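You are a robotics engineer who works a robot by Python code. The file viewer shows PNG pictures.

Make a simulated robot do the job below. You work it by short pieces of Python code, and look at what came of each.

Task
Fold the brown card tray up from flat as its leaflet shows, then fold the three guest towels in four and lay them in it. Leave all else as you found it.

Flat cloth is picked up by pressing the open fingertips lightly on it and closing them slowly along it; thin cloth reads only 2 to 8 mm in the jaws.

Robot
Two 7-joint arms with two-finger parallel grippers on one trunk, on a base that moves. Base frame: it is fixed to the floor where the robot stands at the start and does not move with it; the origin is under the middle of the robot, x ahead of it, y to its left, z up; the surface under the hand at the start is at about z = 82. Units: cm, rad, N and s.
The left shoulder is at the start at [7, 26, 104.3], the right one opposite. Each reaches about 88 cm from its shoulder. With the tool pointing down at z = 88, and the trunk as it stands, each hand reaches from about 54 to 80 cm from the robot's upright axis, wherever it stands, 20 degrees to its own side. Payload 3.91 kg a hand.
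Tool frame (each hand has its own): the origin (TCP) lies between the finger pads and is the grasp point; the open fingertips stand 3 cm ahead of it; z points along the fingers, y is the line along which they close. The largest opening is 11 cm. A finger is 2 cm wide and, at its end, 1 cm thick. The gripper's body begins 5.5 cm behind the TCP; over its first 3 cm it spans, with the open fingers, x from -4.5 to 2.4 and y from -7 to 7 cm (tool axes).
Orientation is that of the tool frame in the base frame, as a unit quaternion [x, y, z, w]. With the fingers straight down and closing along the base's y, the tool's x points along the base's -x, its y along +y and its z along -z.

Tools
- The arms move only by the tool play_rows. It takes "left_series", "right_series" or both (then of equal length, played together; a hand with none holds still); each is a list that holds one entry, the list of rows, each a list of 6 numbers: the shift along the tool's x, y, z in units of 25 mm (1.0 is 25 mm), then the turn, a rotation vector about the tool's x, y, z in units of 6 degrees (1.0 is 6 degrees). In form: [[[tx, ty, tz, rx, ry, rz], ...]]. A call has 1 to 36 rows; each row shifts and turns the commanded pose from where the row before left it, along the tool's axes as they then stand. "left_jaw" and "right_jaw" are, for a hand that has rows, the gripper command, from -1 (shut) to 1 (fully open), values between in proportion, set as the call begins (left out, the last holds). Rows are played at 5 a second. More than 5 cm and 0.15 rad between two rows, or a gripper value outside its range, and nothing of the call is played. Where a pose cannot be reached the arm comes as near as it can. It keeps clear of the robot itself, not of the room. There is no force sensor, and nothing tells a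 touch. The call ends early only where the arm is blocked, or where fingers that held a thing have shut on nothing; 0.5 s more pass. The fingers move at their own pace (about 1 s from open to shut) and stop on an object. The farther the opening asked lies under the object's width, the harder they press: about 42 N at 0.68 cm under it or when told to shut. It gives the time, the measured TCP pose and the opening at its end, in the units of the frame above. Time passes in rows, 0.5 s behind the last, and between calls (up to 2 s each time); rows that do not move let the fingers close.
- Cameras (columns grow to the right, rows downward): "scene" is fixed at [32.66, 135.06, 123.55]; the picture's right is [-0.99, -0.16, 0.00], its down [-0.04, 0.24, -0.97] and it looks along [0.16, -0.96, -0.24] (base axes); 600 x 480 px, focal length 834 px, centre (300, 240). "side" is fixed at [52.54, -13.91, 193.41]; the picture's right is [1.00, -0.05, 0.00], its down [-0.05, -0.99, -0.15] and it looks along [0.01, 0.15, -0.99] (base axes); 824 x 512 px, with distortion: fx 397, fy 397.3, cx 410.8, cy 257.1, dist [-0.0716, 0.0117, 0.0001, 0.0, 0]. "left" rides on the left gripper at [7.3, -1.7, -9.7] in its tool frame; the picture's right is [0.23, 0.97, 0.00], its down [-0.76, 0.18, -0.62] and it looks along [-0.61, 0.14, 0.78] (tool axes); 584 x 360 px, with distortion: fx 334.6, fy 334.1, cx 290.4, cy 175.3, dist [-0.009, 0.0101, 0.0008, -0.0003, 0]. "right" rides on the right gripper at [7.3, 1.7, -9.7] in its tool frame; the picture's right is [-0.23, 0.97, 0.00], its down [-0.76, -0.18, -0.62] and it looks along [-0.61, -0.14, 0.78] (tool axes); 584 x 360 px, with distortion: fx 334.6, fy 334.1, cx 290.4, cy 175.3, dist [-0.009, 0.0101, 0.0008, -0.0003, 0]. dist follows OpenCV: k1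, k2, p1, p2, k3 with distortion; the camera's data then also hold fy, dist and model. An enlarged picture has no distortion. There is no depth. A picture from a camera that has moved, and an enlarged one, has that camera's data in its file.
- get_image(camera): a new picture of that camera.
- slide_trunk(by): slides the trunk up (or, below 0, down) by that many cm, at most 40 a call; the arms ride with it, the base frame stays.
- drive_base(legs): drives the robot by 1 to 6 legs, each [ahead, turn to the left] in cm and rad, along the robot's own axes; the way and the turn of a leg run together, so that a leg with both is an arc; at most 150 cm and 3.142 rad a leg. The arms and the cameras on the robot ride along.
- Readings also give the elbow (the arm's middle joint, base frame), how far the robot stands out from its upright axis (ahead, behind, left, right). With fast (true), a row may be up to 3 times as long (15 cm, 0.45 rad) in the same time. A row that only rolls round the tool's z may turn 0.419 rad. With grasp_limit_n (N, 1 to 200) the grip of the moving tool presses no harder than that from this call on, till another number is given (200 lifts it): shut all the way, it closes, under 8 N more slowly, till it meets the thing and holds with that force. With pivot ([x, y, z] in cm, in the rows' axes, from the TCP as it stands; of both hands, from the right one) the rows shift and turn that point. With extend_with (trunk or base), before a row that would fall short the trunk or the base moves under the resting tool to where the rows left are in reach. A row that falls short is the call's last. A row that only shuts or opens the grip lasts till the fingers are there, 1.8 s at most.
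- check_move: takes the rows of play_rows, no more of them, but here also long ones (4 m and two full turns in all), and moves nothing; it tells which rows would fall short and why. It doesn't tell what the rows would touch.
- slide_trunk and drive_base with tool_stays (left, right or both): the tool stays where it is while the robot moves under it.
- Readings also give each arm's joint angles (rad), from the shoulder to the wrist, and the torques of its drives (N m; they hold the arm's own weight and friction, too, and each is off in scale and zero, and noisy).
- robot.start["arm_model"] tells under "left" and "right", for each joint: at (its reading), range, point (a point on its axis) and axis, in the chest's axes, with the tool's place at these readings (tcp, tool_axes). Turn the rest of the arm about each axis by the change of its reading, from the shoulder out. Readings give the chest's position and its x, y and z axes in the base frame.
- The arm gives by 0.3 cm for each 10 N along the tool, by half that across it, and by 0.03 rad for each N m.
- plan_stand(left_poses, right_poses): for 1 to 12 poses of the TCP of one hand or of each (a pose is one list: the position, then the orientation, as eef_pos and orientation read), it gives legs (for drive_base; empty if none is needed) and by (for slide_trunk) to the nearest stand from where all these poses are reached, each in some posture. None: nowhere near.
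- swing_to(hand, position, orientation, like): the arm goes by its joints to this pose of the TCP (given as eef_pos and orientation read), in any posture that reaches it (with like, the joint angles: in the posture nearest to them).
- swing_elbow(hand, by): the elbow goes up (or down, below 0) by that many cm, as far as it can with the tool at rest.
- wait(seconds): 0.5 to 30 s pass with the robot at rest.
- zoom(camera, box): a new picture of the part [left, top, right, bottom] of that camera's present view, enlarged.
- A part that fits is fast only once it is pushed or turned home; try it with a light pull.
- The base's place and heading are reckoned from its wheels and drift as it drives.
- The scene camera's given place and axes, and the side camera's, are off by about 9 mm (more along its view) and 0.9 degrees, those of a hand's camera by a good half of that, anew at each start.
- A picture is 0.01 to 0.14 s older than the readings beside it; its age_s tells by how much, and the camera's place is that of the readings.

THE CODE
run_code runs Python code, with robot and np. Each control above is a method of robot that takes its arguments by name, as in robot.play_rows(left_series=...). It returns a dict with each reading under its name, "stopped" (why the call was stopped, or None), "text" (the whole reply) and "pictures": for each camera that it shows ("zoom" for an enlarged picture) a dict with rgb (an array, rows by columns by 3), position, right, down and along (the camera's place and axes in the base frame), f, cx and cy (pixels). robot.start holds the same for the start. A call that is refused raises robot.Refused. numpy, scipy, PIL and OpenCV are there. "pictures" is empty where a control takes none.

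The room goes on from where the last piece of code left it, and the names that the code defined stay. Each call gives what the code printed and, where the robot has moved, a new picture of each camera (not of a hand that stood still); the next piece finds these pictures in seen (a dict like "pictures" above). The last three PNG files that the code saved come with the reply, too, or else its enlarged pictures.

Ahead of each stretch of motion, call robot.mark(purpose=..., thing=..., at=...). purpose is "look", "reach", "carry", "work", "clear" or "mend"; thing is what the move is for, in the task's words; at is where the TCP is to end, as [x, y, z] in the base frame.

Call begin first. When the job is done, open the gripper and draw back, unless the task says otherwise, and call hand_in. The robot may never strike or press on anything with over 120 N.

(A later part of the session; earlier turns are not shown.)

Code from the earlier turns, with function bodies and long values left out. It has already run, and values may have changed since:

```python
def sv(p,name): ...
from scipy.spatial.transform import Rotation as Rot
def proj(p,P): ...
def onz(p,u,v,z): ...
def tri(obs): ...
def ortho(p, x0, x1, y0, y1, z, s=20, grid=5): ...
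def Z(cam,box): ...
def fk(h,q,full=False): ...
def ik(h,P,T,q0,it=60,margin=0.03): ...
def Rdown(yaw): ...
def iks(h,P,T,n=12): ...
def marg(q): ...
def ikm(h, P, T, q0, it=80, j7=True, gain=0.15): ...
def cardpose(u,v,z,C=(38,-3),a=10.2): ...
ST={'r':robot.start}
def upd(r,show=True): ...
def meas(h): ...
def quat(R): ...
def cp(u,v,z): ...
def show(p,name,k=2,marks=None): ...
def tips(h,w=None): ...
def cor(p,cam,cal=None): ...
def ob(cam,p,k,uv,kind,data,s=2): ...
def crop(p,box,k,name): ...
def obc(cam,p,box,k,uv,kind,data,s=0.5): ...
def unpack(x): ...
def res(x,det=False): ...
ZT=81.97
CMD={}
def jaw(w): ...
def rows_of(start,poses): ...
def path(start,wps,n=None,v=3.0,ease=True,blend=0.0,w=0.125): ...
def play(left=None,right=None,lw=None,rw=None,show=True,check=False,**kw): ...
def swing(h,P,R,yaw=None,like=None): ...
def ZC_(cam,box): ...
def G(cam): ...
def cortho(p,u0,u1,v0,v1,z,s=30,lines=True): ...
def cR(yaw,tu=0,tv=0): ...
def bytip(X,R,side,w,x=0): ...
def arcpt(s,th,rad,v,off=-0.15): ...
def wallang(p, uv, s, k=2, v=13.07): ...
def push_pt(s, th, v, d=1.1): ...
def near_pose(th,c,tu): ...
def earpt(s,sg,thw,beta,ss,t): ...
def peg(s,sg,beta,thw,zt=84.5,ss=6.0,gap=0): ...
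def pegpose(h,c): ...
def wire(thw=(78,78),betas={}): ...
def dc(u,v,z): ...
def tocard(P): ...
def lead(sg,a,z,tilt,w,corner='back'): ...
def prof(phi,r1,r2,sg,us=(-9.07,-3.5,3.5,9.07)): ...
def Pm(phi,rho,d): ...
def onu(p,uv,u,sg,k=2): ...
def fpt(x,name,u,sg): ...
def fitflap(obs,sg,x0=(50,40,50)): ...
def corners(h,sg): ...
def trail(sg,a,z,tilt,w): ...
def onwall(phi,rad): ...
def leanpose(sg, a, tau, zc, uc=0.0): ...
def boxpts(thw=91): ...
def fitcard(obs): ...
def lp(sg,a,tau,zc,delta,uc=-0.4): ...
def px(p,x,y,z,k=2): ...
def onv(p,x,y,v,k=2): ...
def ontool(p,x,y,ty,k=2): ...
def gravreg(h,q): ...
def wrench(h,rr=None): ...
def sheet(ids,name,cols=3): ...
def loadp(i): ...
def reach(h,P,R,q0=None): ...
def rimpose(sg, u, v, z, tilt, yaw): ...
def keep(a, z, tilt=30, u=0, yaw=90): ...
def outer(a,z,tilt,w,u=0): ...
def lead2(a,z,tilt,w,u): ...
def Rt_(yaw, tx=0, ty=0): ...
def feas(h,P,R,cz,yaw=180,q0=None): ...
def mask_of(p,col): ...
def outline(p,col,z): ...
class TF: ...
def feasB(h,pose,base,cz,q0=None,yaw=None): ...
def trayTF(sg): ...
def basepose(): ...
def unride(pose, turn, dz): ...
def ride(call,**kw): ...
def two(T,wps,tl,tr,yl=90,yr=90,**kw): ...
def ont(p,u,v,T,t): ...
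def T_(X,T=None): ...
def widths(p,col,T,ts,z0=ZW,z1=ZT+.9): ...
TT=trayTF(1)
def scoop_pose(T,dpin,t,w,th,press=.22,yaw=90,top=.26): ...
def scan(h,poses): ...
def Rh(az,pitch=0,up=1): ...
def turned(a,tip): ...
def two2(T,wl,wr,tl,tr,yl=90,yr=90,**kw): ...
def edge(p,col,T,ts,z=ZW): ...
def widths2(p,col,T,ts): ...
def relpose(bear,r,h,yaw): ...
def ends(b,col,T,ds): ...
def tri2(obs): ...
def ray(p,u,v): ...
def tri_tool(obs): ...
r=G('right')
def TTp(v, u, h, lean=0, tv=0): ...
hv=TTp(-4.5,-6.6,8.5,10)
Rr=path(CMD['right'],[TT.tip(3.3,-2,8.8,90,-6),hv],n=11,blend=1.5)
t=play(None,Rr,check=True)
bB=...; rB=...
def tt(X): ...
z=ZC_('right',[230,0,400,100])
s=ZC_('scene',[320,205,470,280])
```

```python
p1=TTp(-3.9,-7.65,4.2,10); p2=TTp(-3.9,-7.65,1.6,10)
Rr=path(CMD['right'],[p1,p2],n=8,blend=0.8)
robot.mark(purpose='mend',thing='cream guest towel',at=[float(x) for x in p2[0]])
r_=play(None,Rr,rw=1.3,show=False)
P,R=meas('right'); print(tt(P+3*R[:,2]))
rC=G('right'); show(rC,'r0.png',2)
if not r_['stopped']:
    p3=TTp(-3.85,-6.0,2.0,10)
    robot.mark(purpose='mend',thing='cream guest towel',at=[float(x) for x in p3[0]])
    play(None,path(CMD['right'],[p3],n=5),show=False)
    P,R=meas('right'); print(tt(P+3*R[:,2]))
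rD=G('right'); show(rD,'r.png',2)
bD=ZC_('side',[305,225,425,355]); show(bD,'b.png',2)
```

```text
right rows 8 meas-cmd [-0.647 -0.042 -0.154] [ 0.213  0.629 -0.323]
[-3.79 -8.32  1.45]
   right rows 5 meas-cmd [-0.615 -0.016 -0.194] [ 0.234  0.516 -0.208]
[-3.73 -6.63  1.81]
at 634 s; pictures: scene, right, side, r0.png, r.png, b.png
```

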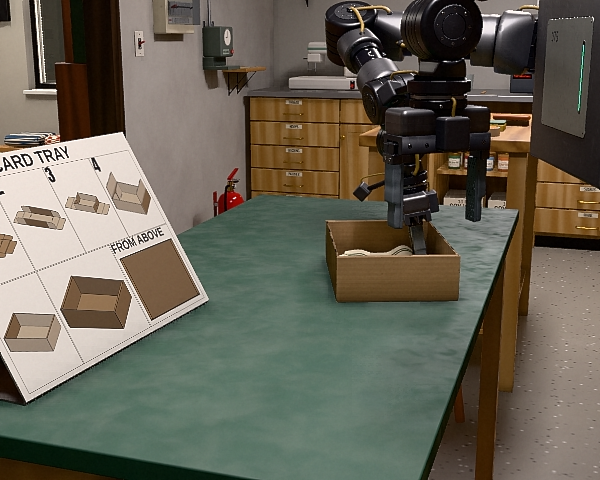

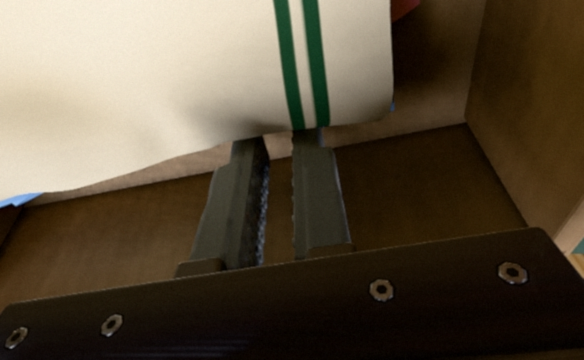

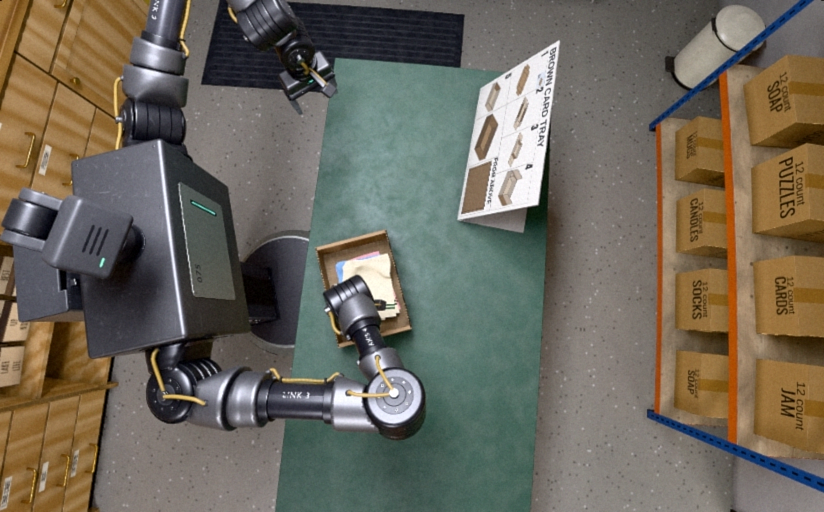

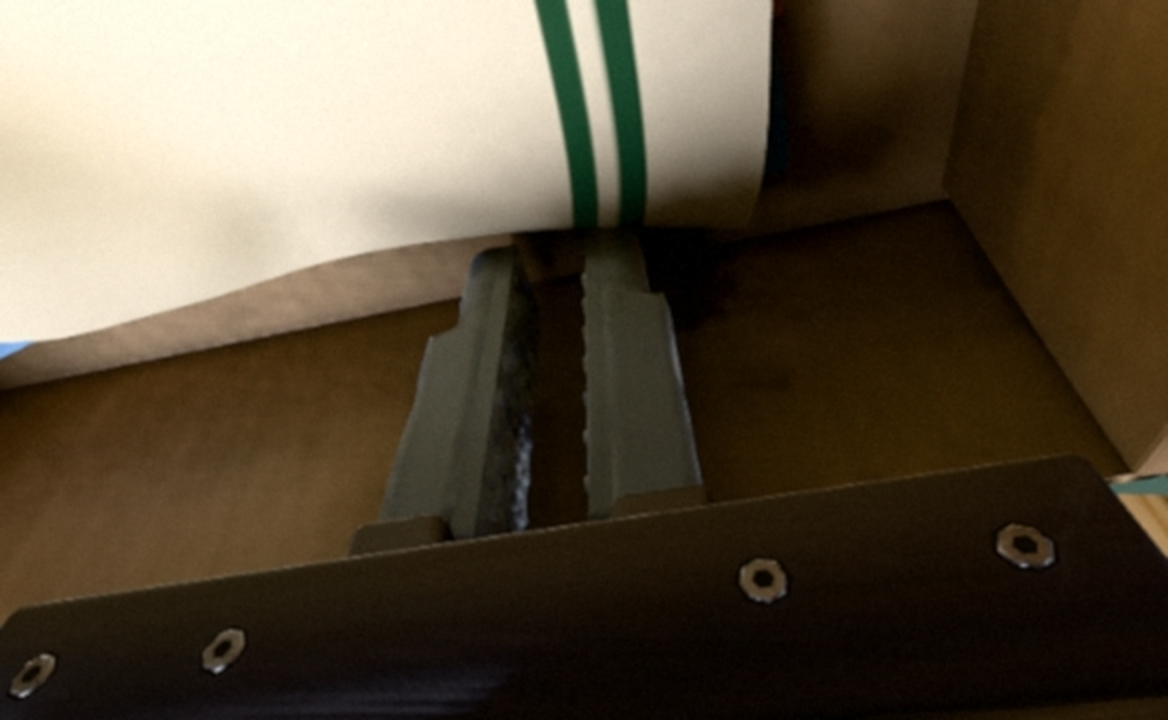

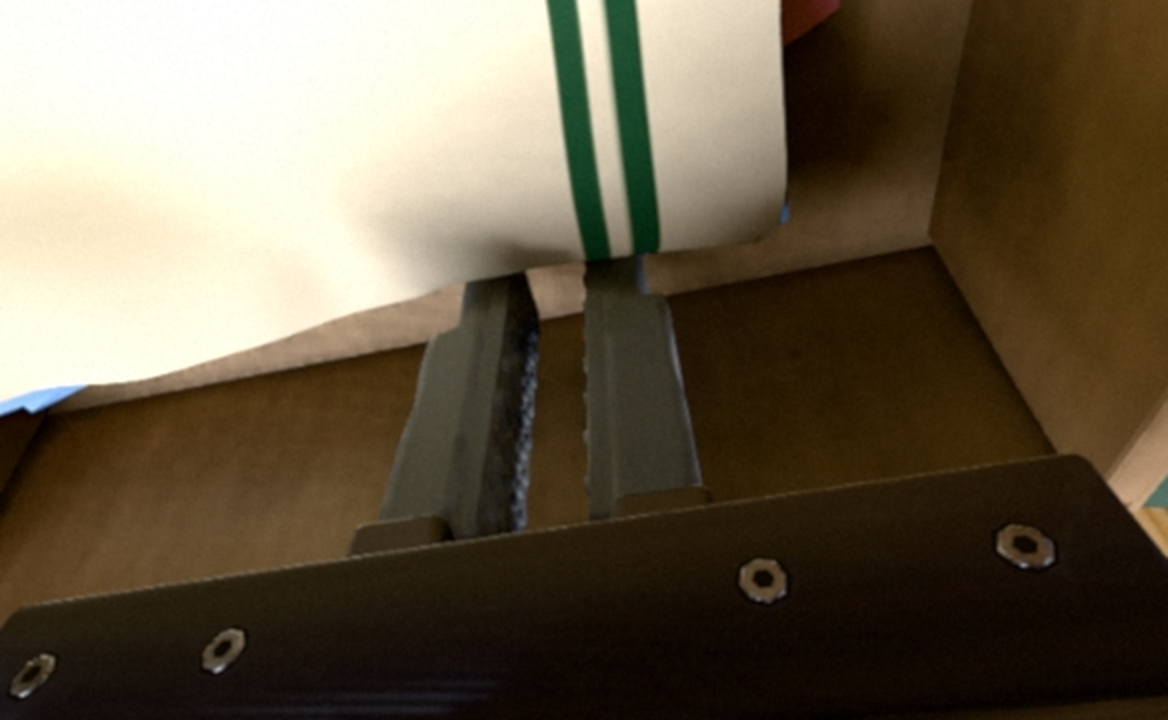

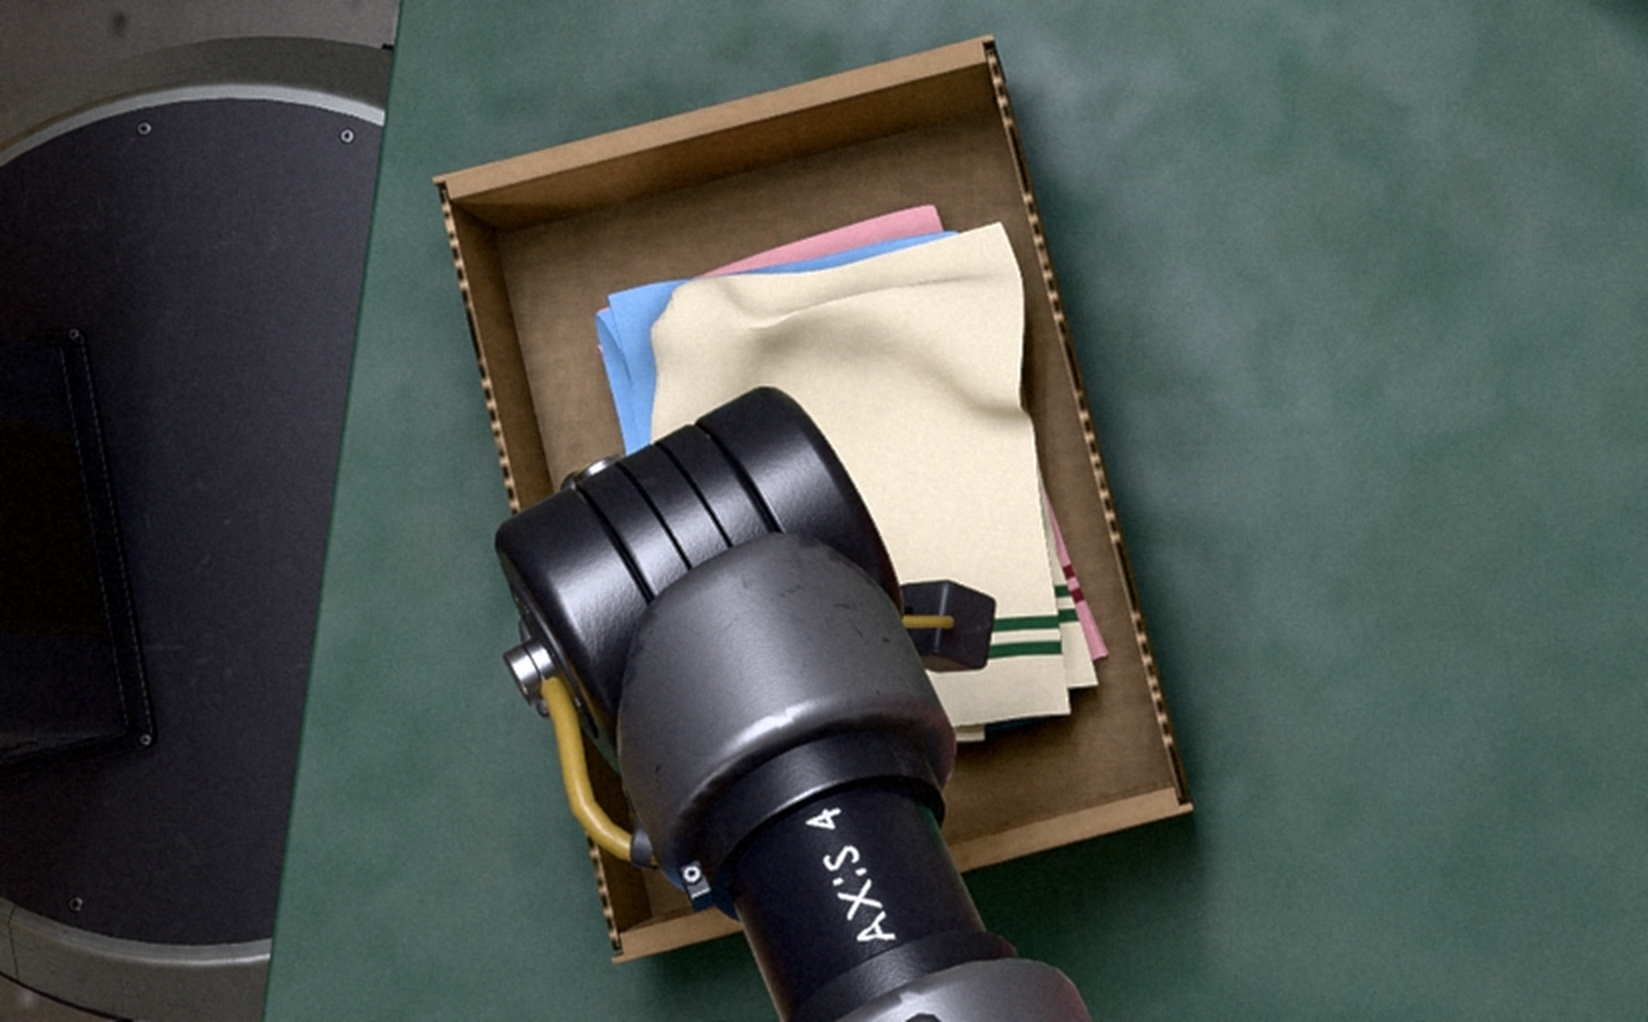

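```python
s=ZC_('scene',[335,225,445,270]); show(s,'s.png',2)
z=ZC_('right',[0,0,584,230]); show(z,'z.png',2)
# heights of the outline seen from the scene camera, supposing it lies at the hem
for v0 in (-8.3,-5):
    out=[]
    m=mask_of(s,'cream')
    for x in range(20,560,30):
        ys=np.nonzero(m[:,x])[0]
        if len(ys):
            o=np.array(s['position']); d=ray(s,x,ys.min()); a=tt(o)[0]; bq=(tt(o+100*d)[0]-a)/100; X=o+d*(v0-a)/bq; out.append(tuple(tt(X)[1:].round(1).tolist()))
    print(v0,out)
```

```text
-8.3 [(7.7, 2.1), (6.7, 2.3), (5.7, 3.0), (4.7, 3.2), (3.7, 3.1), (2.7, 2.8), (1.7, 2.5), (0.6, 2.5), (-0.4, 2.5), (-1.4, 2.7), (-2.4, 2.4)]
-5 [(8.0, 3.0), (7.0, 3.2), (6.0, 3.8), (5.1, 4.0), (4.1, 4.0), (3.1, 3.7), (2.1, 3.4), (1.1, 3.4), (0.1, 3.4), (-0.9, 3.5), (-1.9, 3.3)]
at 634 s; pictures: s.png, z.png
```

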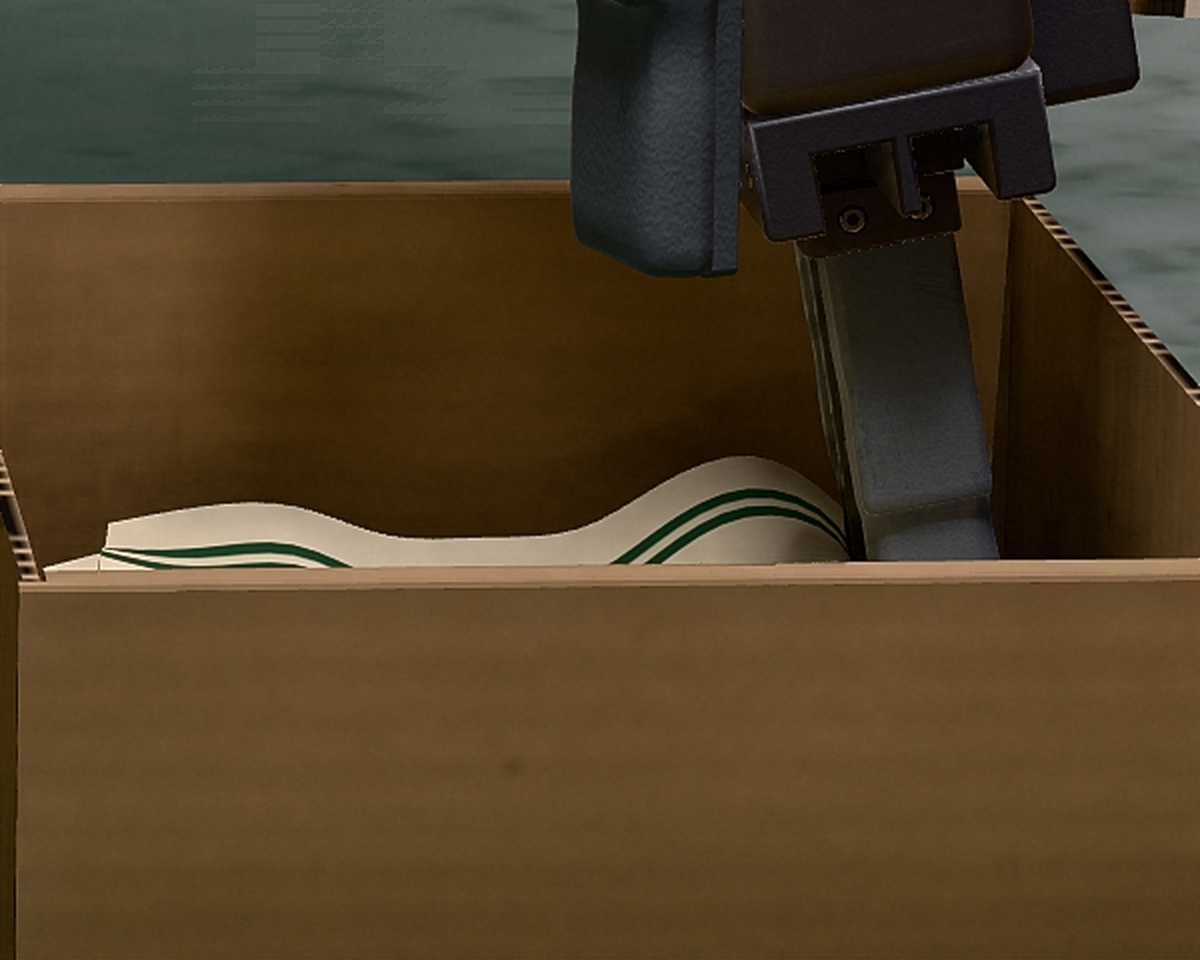

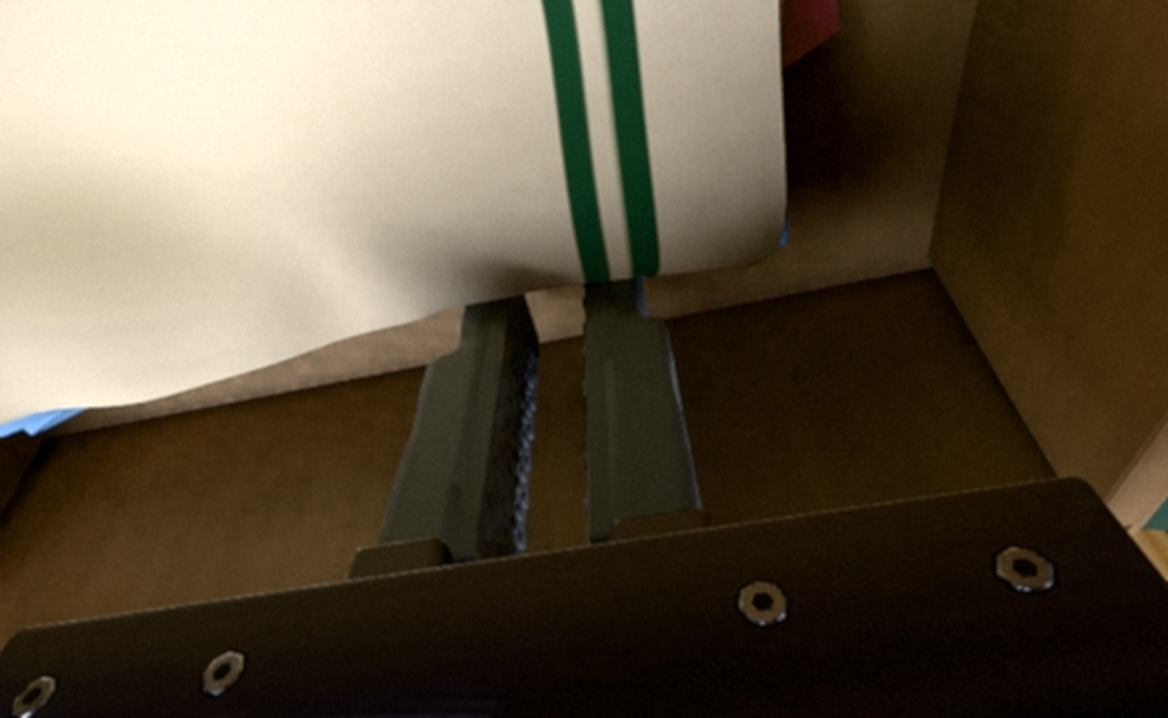

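```python
p4=TTp(-3.85,-4.3,2.75,10)
robot.mark(purpose='mend',thing='cream guest towel',at=[float(x) for x in p4[0]])
play(None,path(CMD['right'],[p4],n=5),show=False)
P,R=meas('right'); print(tt(P+3*R[:,2]))
s=ZC_('scene',[335,225,445,270]); show(s,'s.png',2)
rD=G('right'); show(rD,'r.png',2)
bD=ZC_('side',[305,225,425,355]); show(bD,'b.png',2)
```

```text
right rows 5 meas-cmd [-0.632 -0.041 -0.224] [ 0.213  0.629 -0.323]
[-3.75 -4.96  2.53]
at 635 s; pictures: scene, right, side, s.png, r.png, b.png
```

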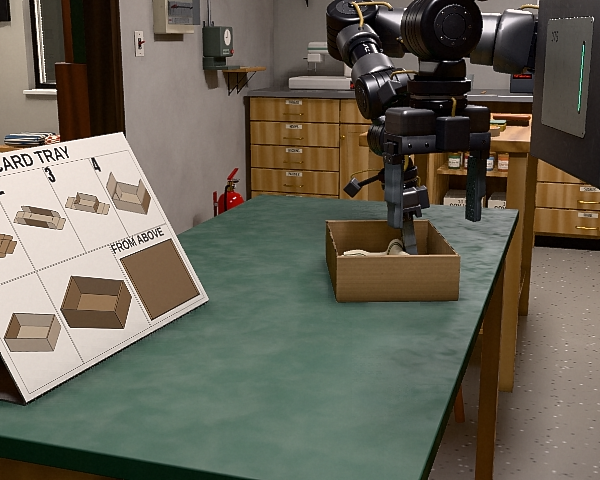

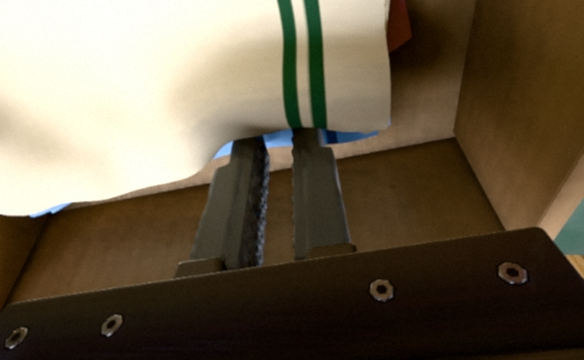

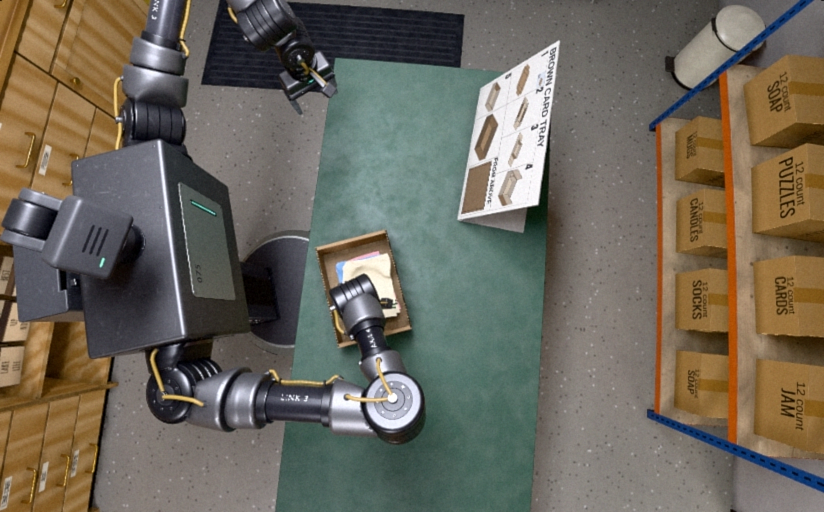

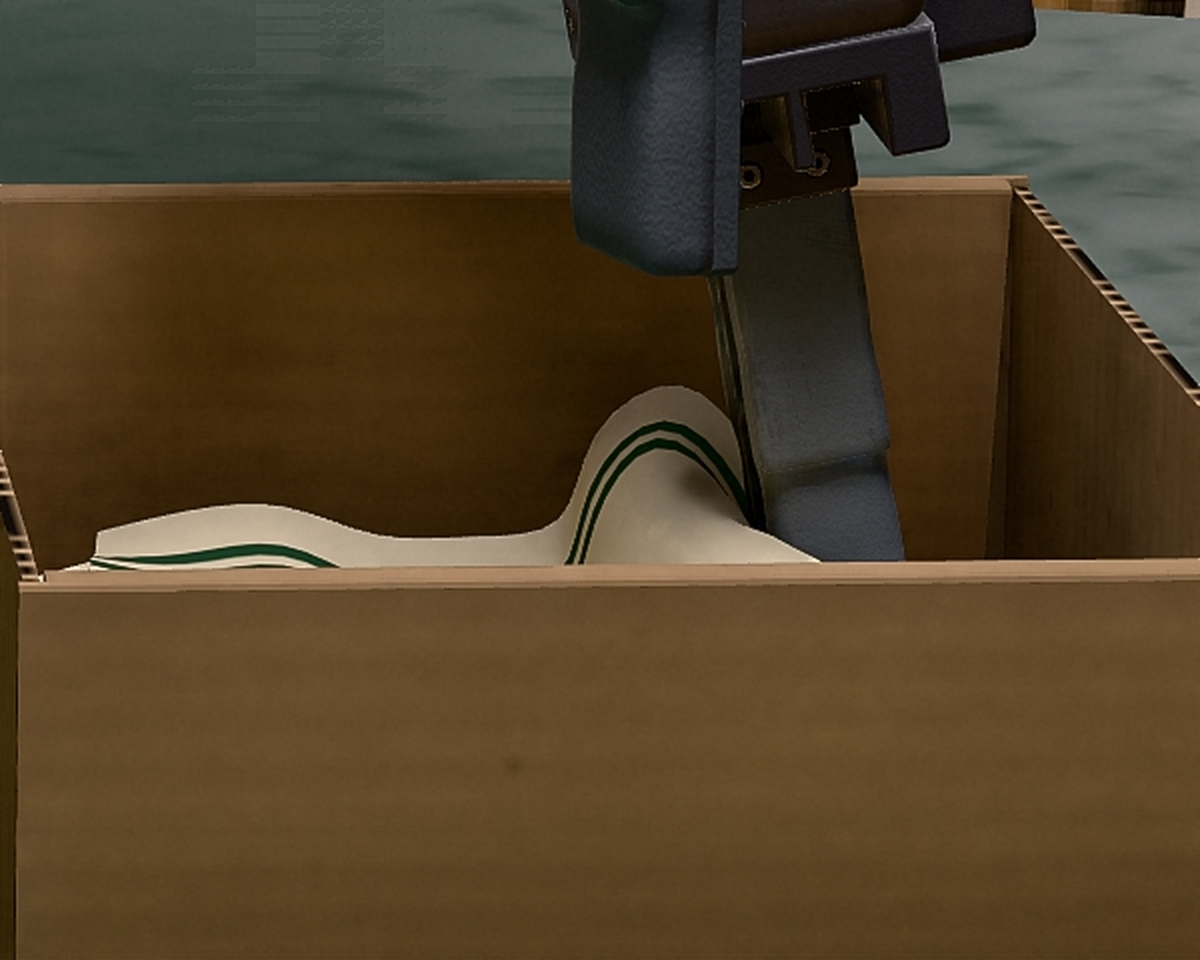

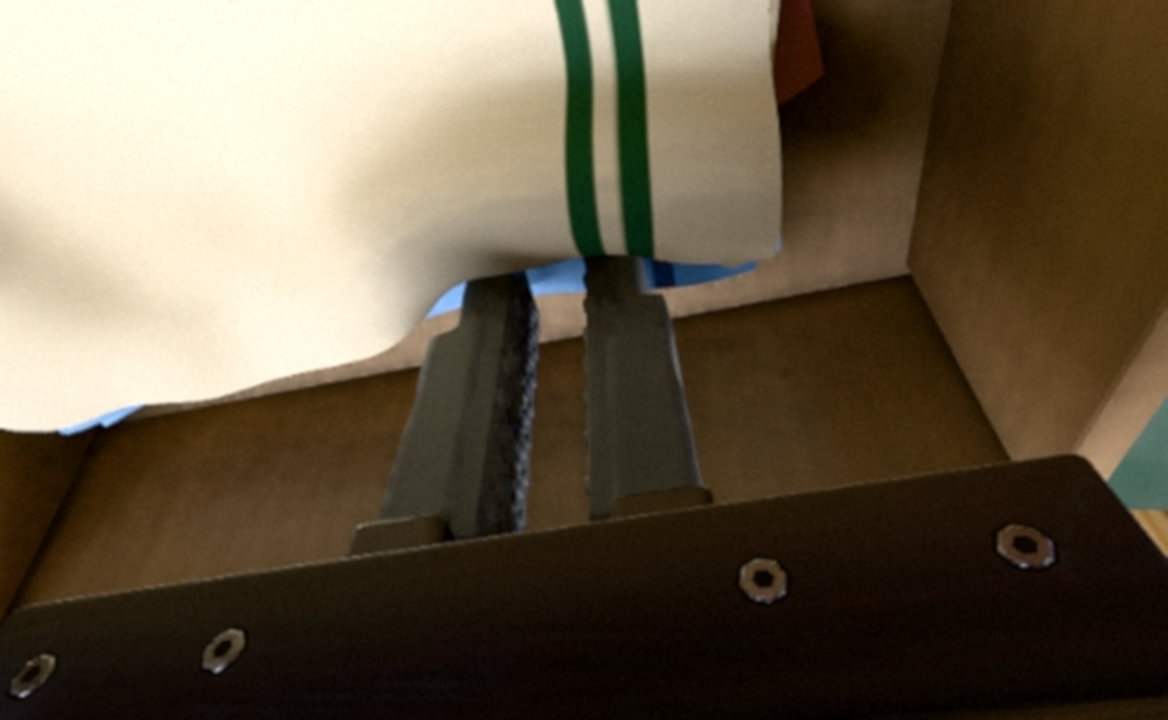

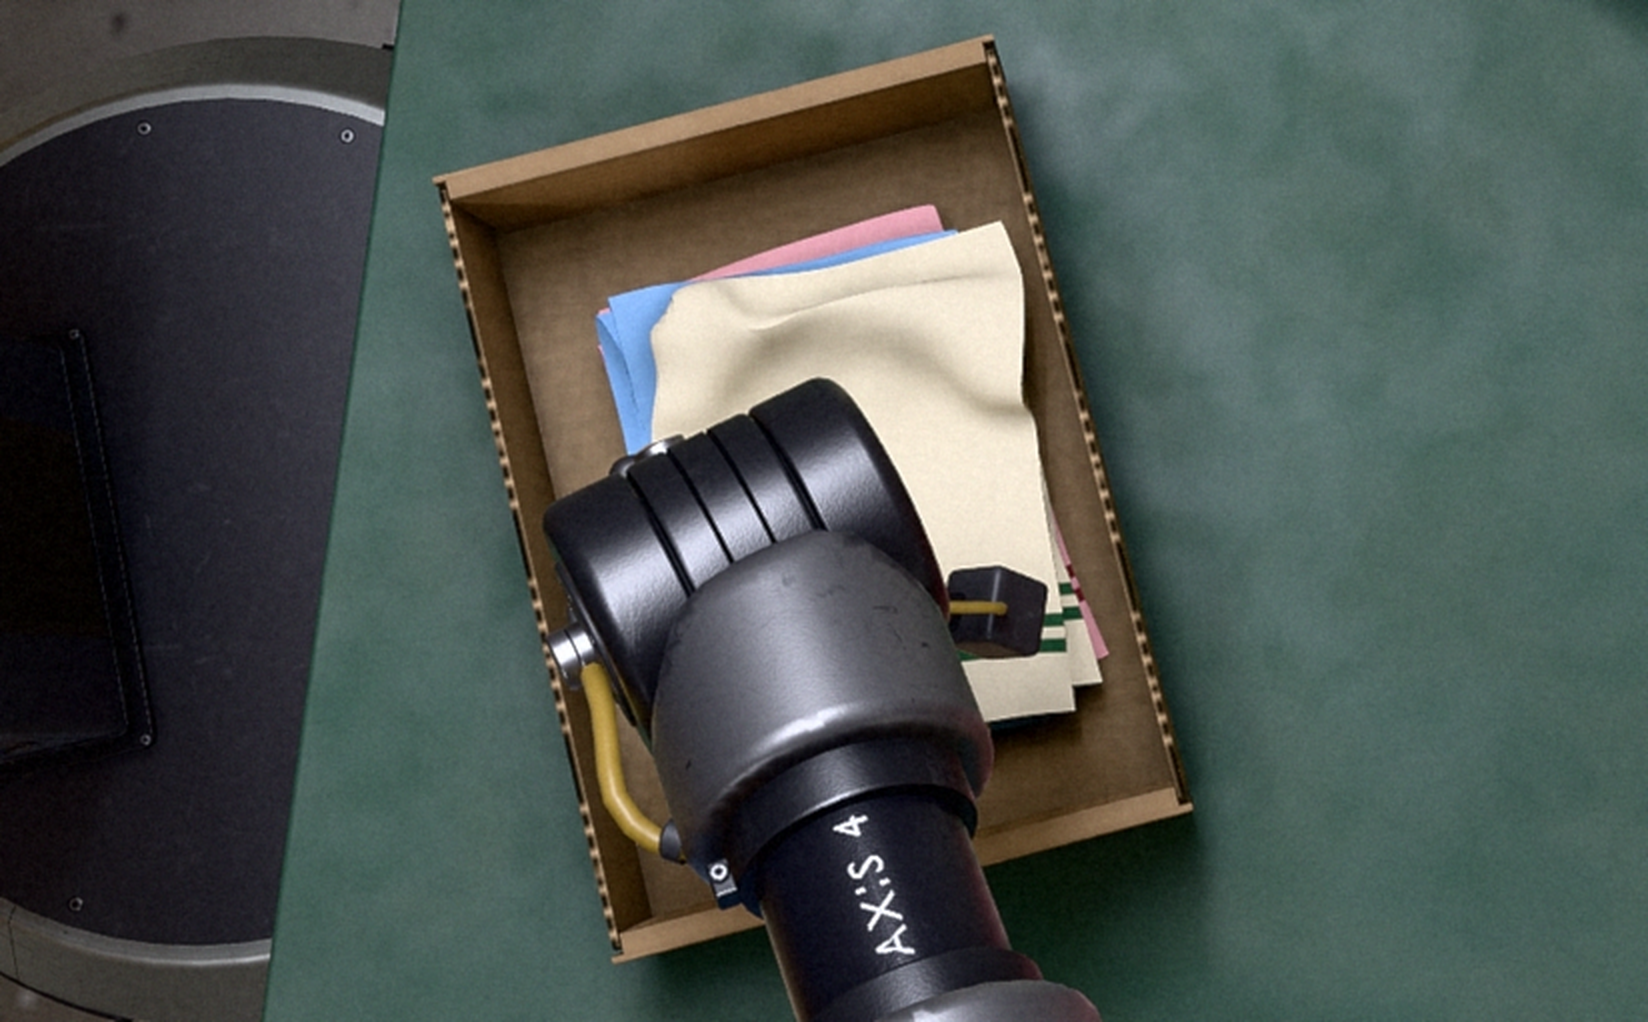

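```python
p5=TTp(-3.85,-7.4,2.4,10); p6=TTp(-3.85,-7.0,7.0,10)
robot.mark(purpose='clear',thing='cream guest towel',at=[float(x) for x in p6[0]])
play(None,path(CMD['right'],[p5,p6],n=9,blend=0.8),show=False)
P,R=meas('right'); print(tt(P+3*R[:,2]))
s=ZC_('scene',[335,225,445,270]); show(s,'s.png',2)
rD=G('right'); show(rD,'r.png',2)
bD=ZC_('side',[305,225,425,355]); show(bD,'b.png',2)
```

```text
right rows 9 meas-cmd [-0.605 -0.049 -0.174] [ 0.224  0.516 -0.322]
[-3.76 -7.63  6.83]
at 637 s; pictures: scene, right, side, s.png, r.png, b.png
```

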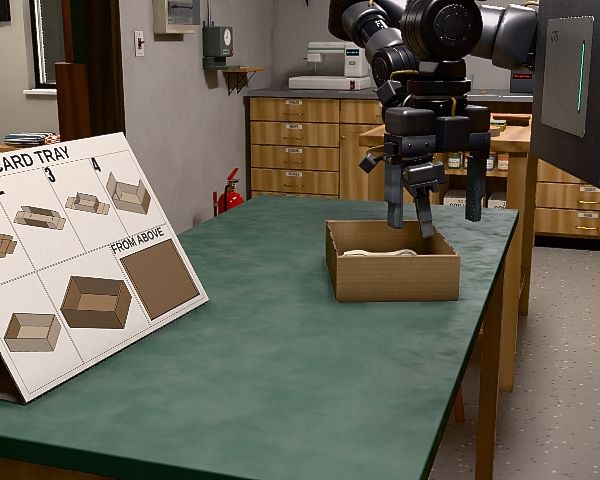

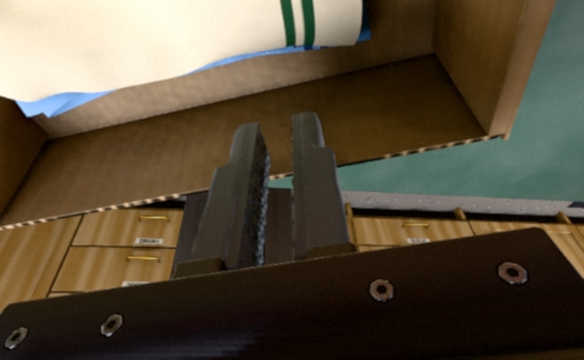

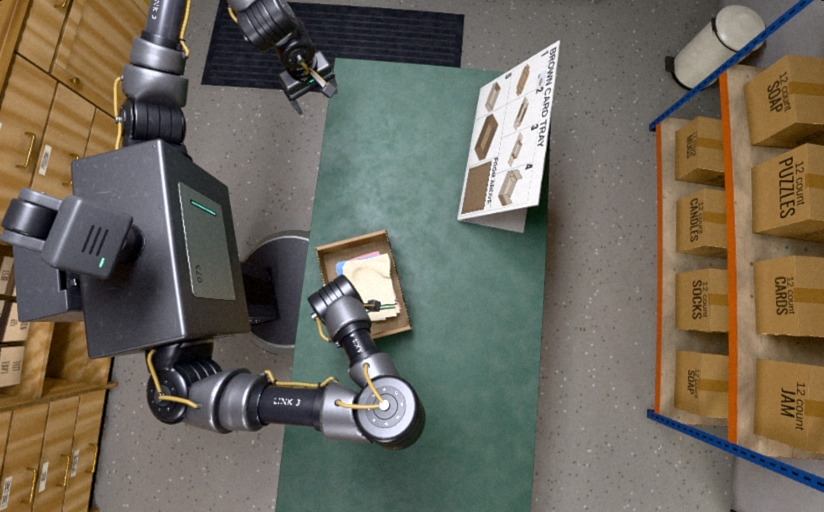

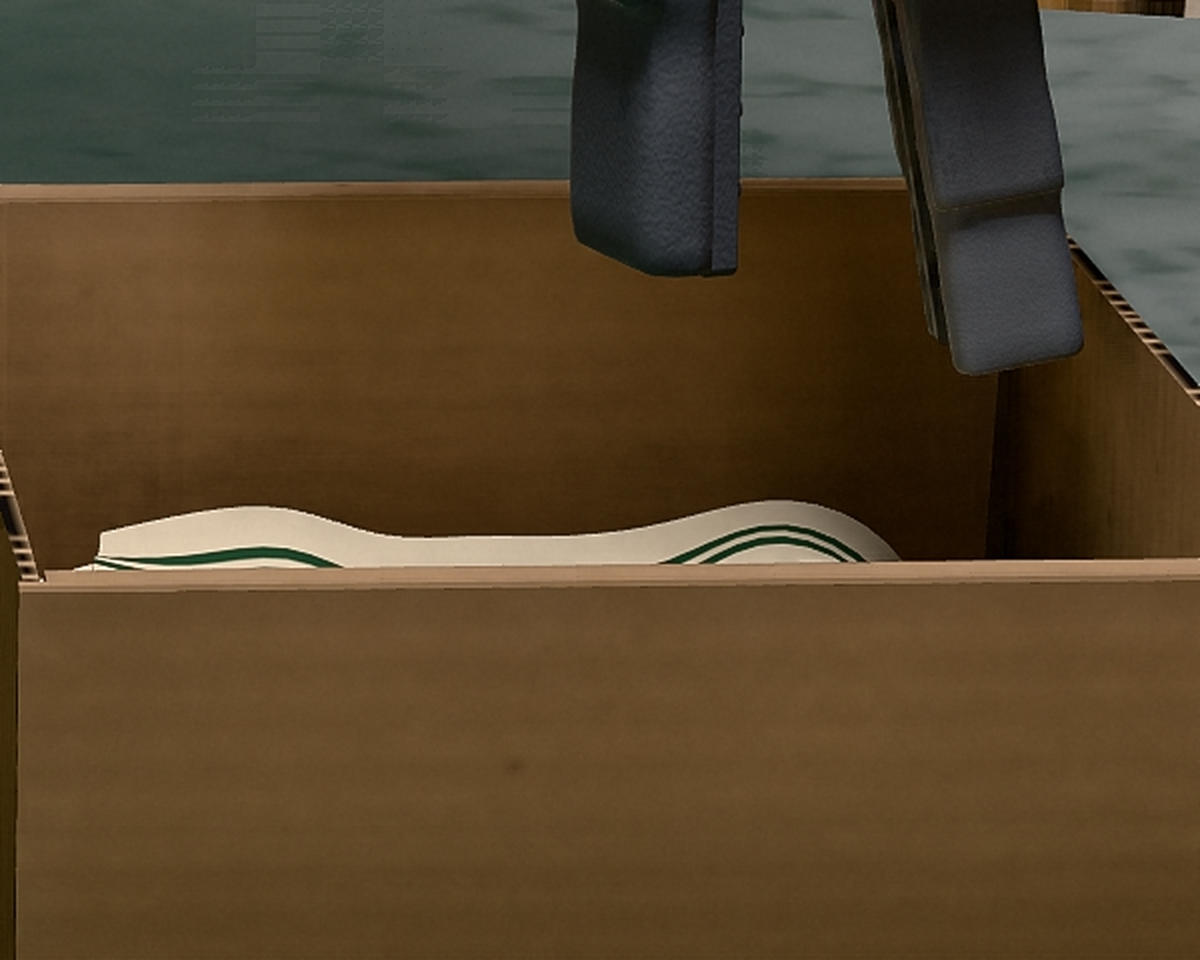

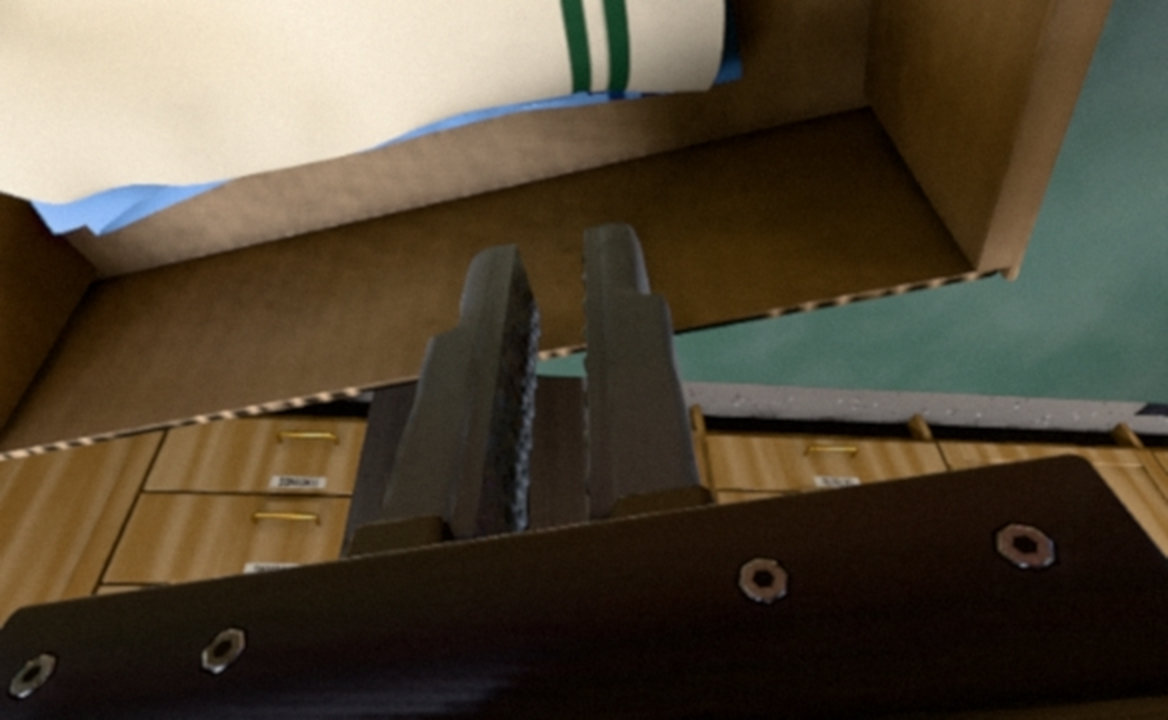

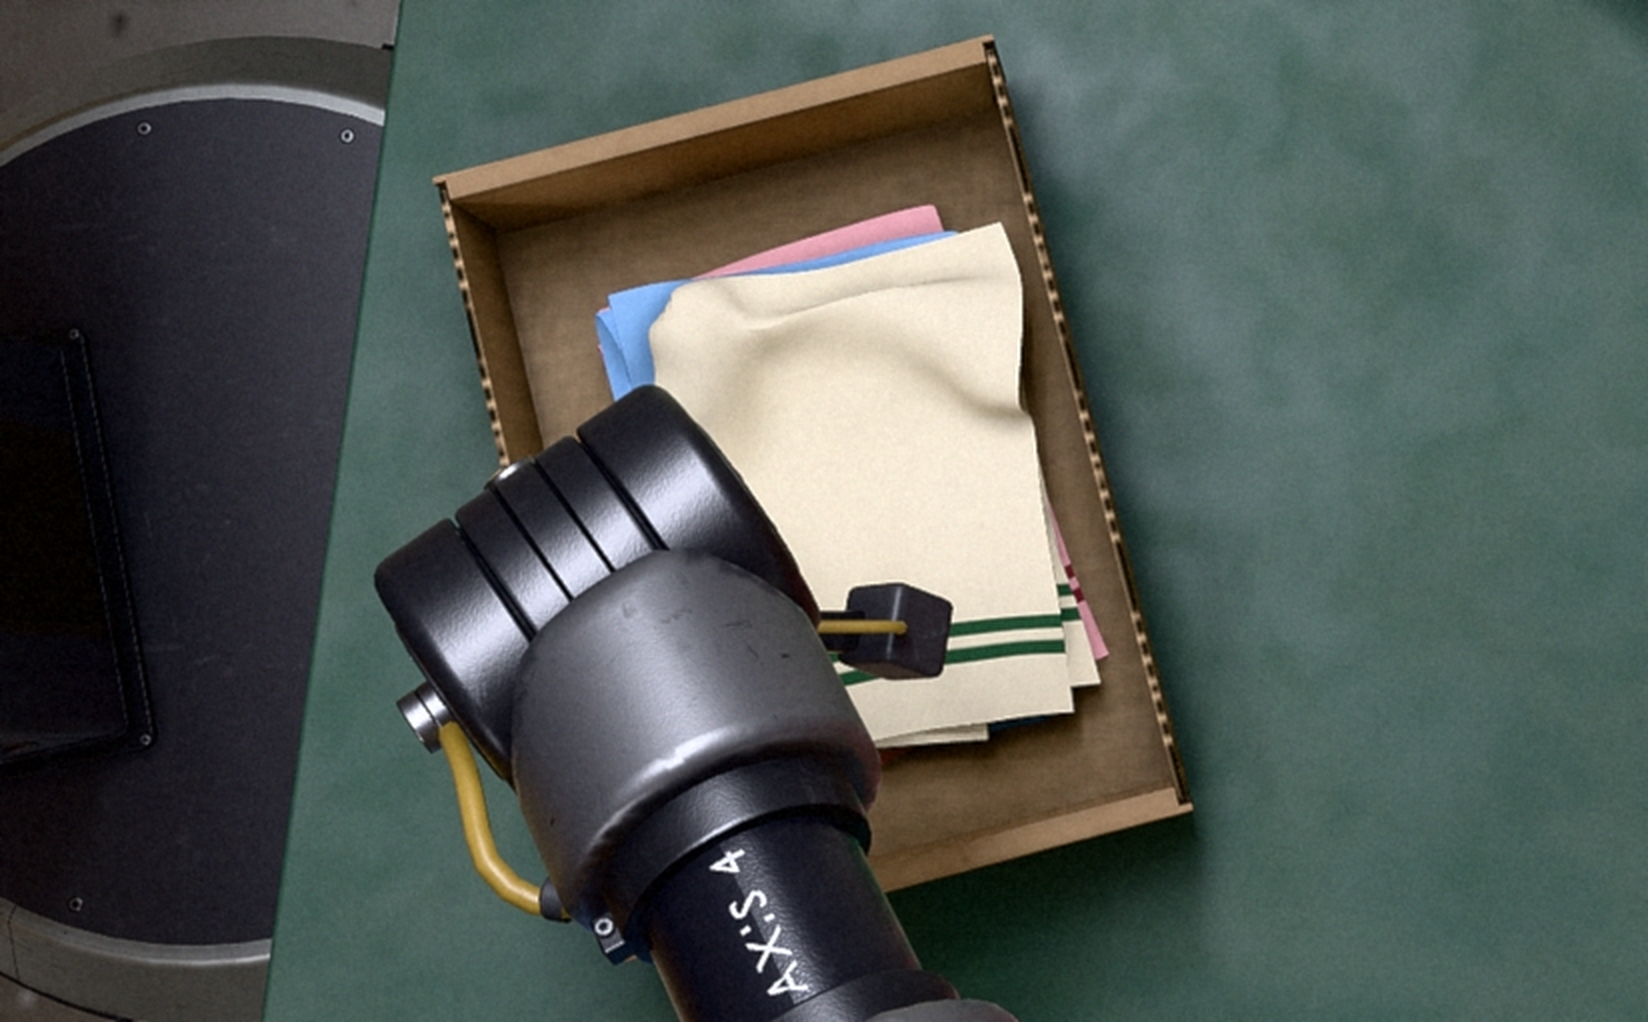

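```python
pk=TTp(-30,4,21,4)
Rr=path(CMD['right'],[TTp(-4.5,-4.5,12.5,10),pk],n=16,blend=3)
t=play(None,Rr,check=True)
if t.startswith('every'):
    robot.mark(purpose='clear',thing='brown card tray',at=[float(x) for x in pk[0]])
    play(None,Rr,rw=11,show=False)
    print(ST['r']['right_width'],ST['r']['left_width'])
    bE=ZC_('side',[305,225,425,355]); show(bE,'b.png',2)
    s=ZC_('scene',[310,200,480,320]); show(s,'s.png',2)
```

```text
every row is in reach
   right rows 16 meas-cmd [-0.535 -0.227 -0.513] [ 0.429  0.767 -0.233]
10.97 9.02
at 641 s; pictures: scene, right, side, b.png, s.png
```

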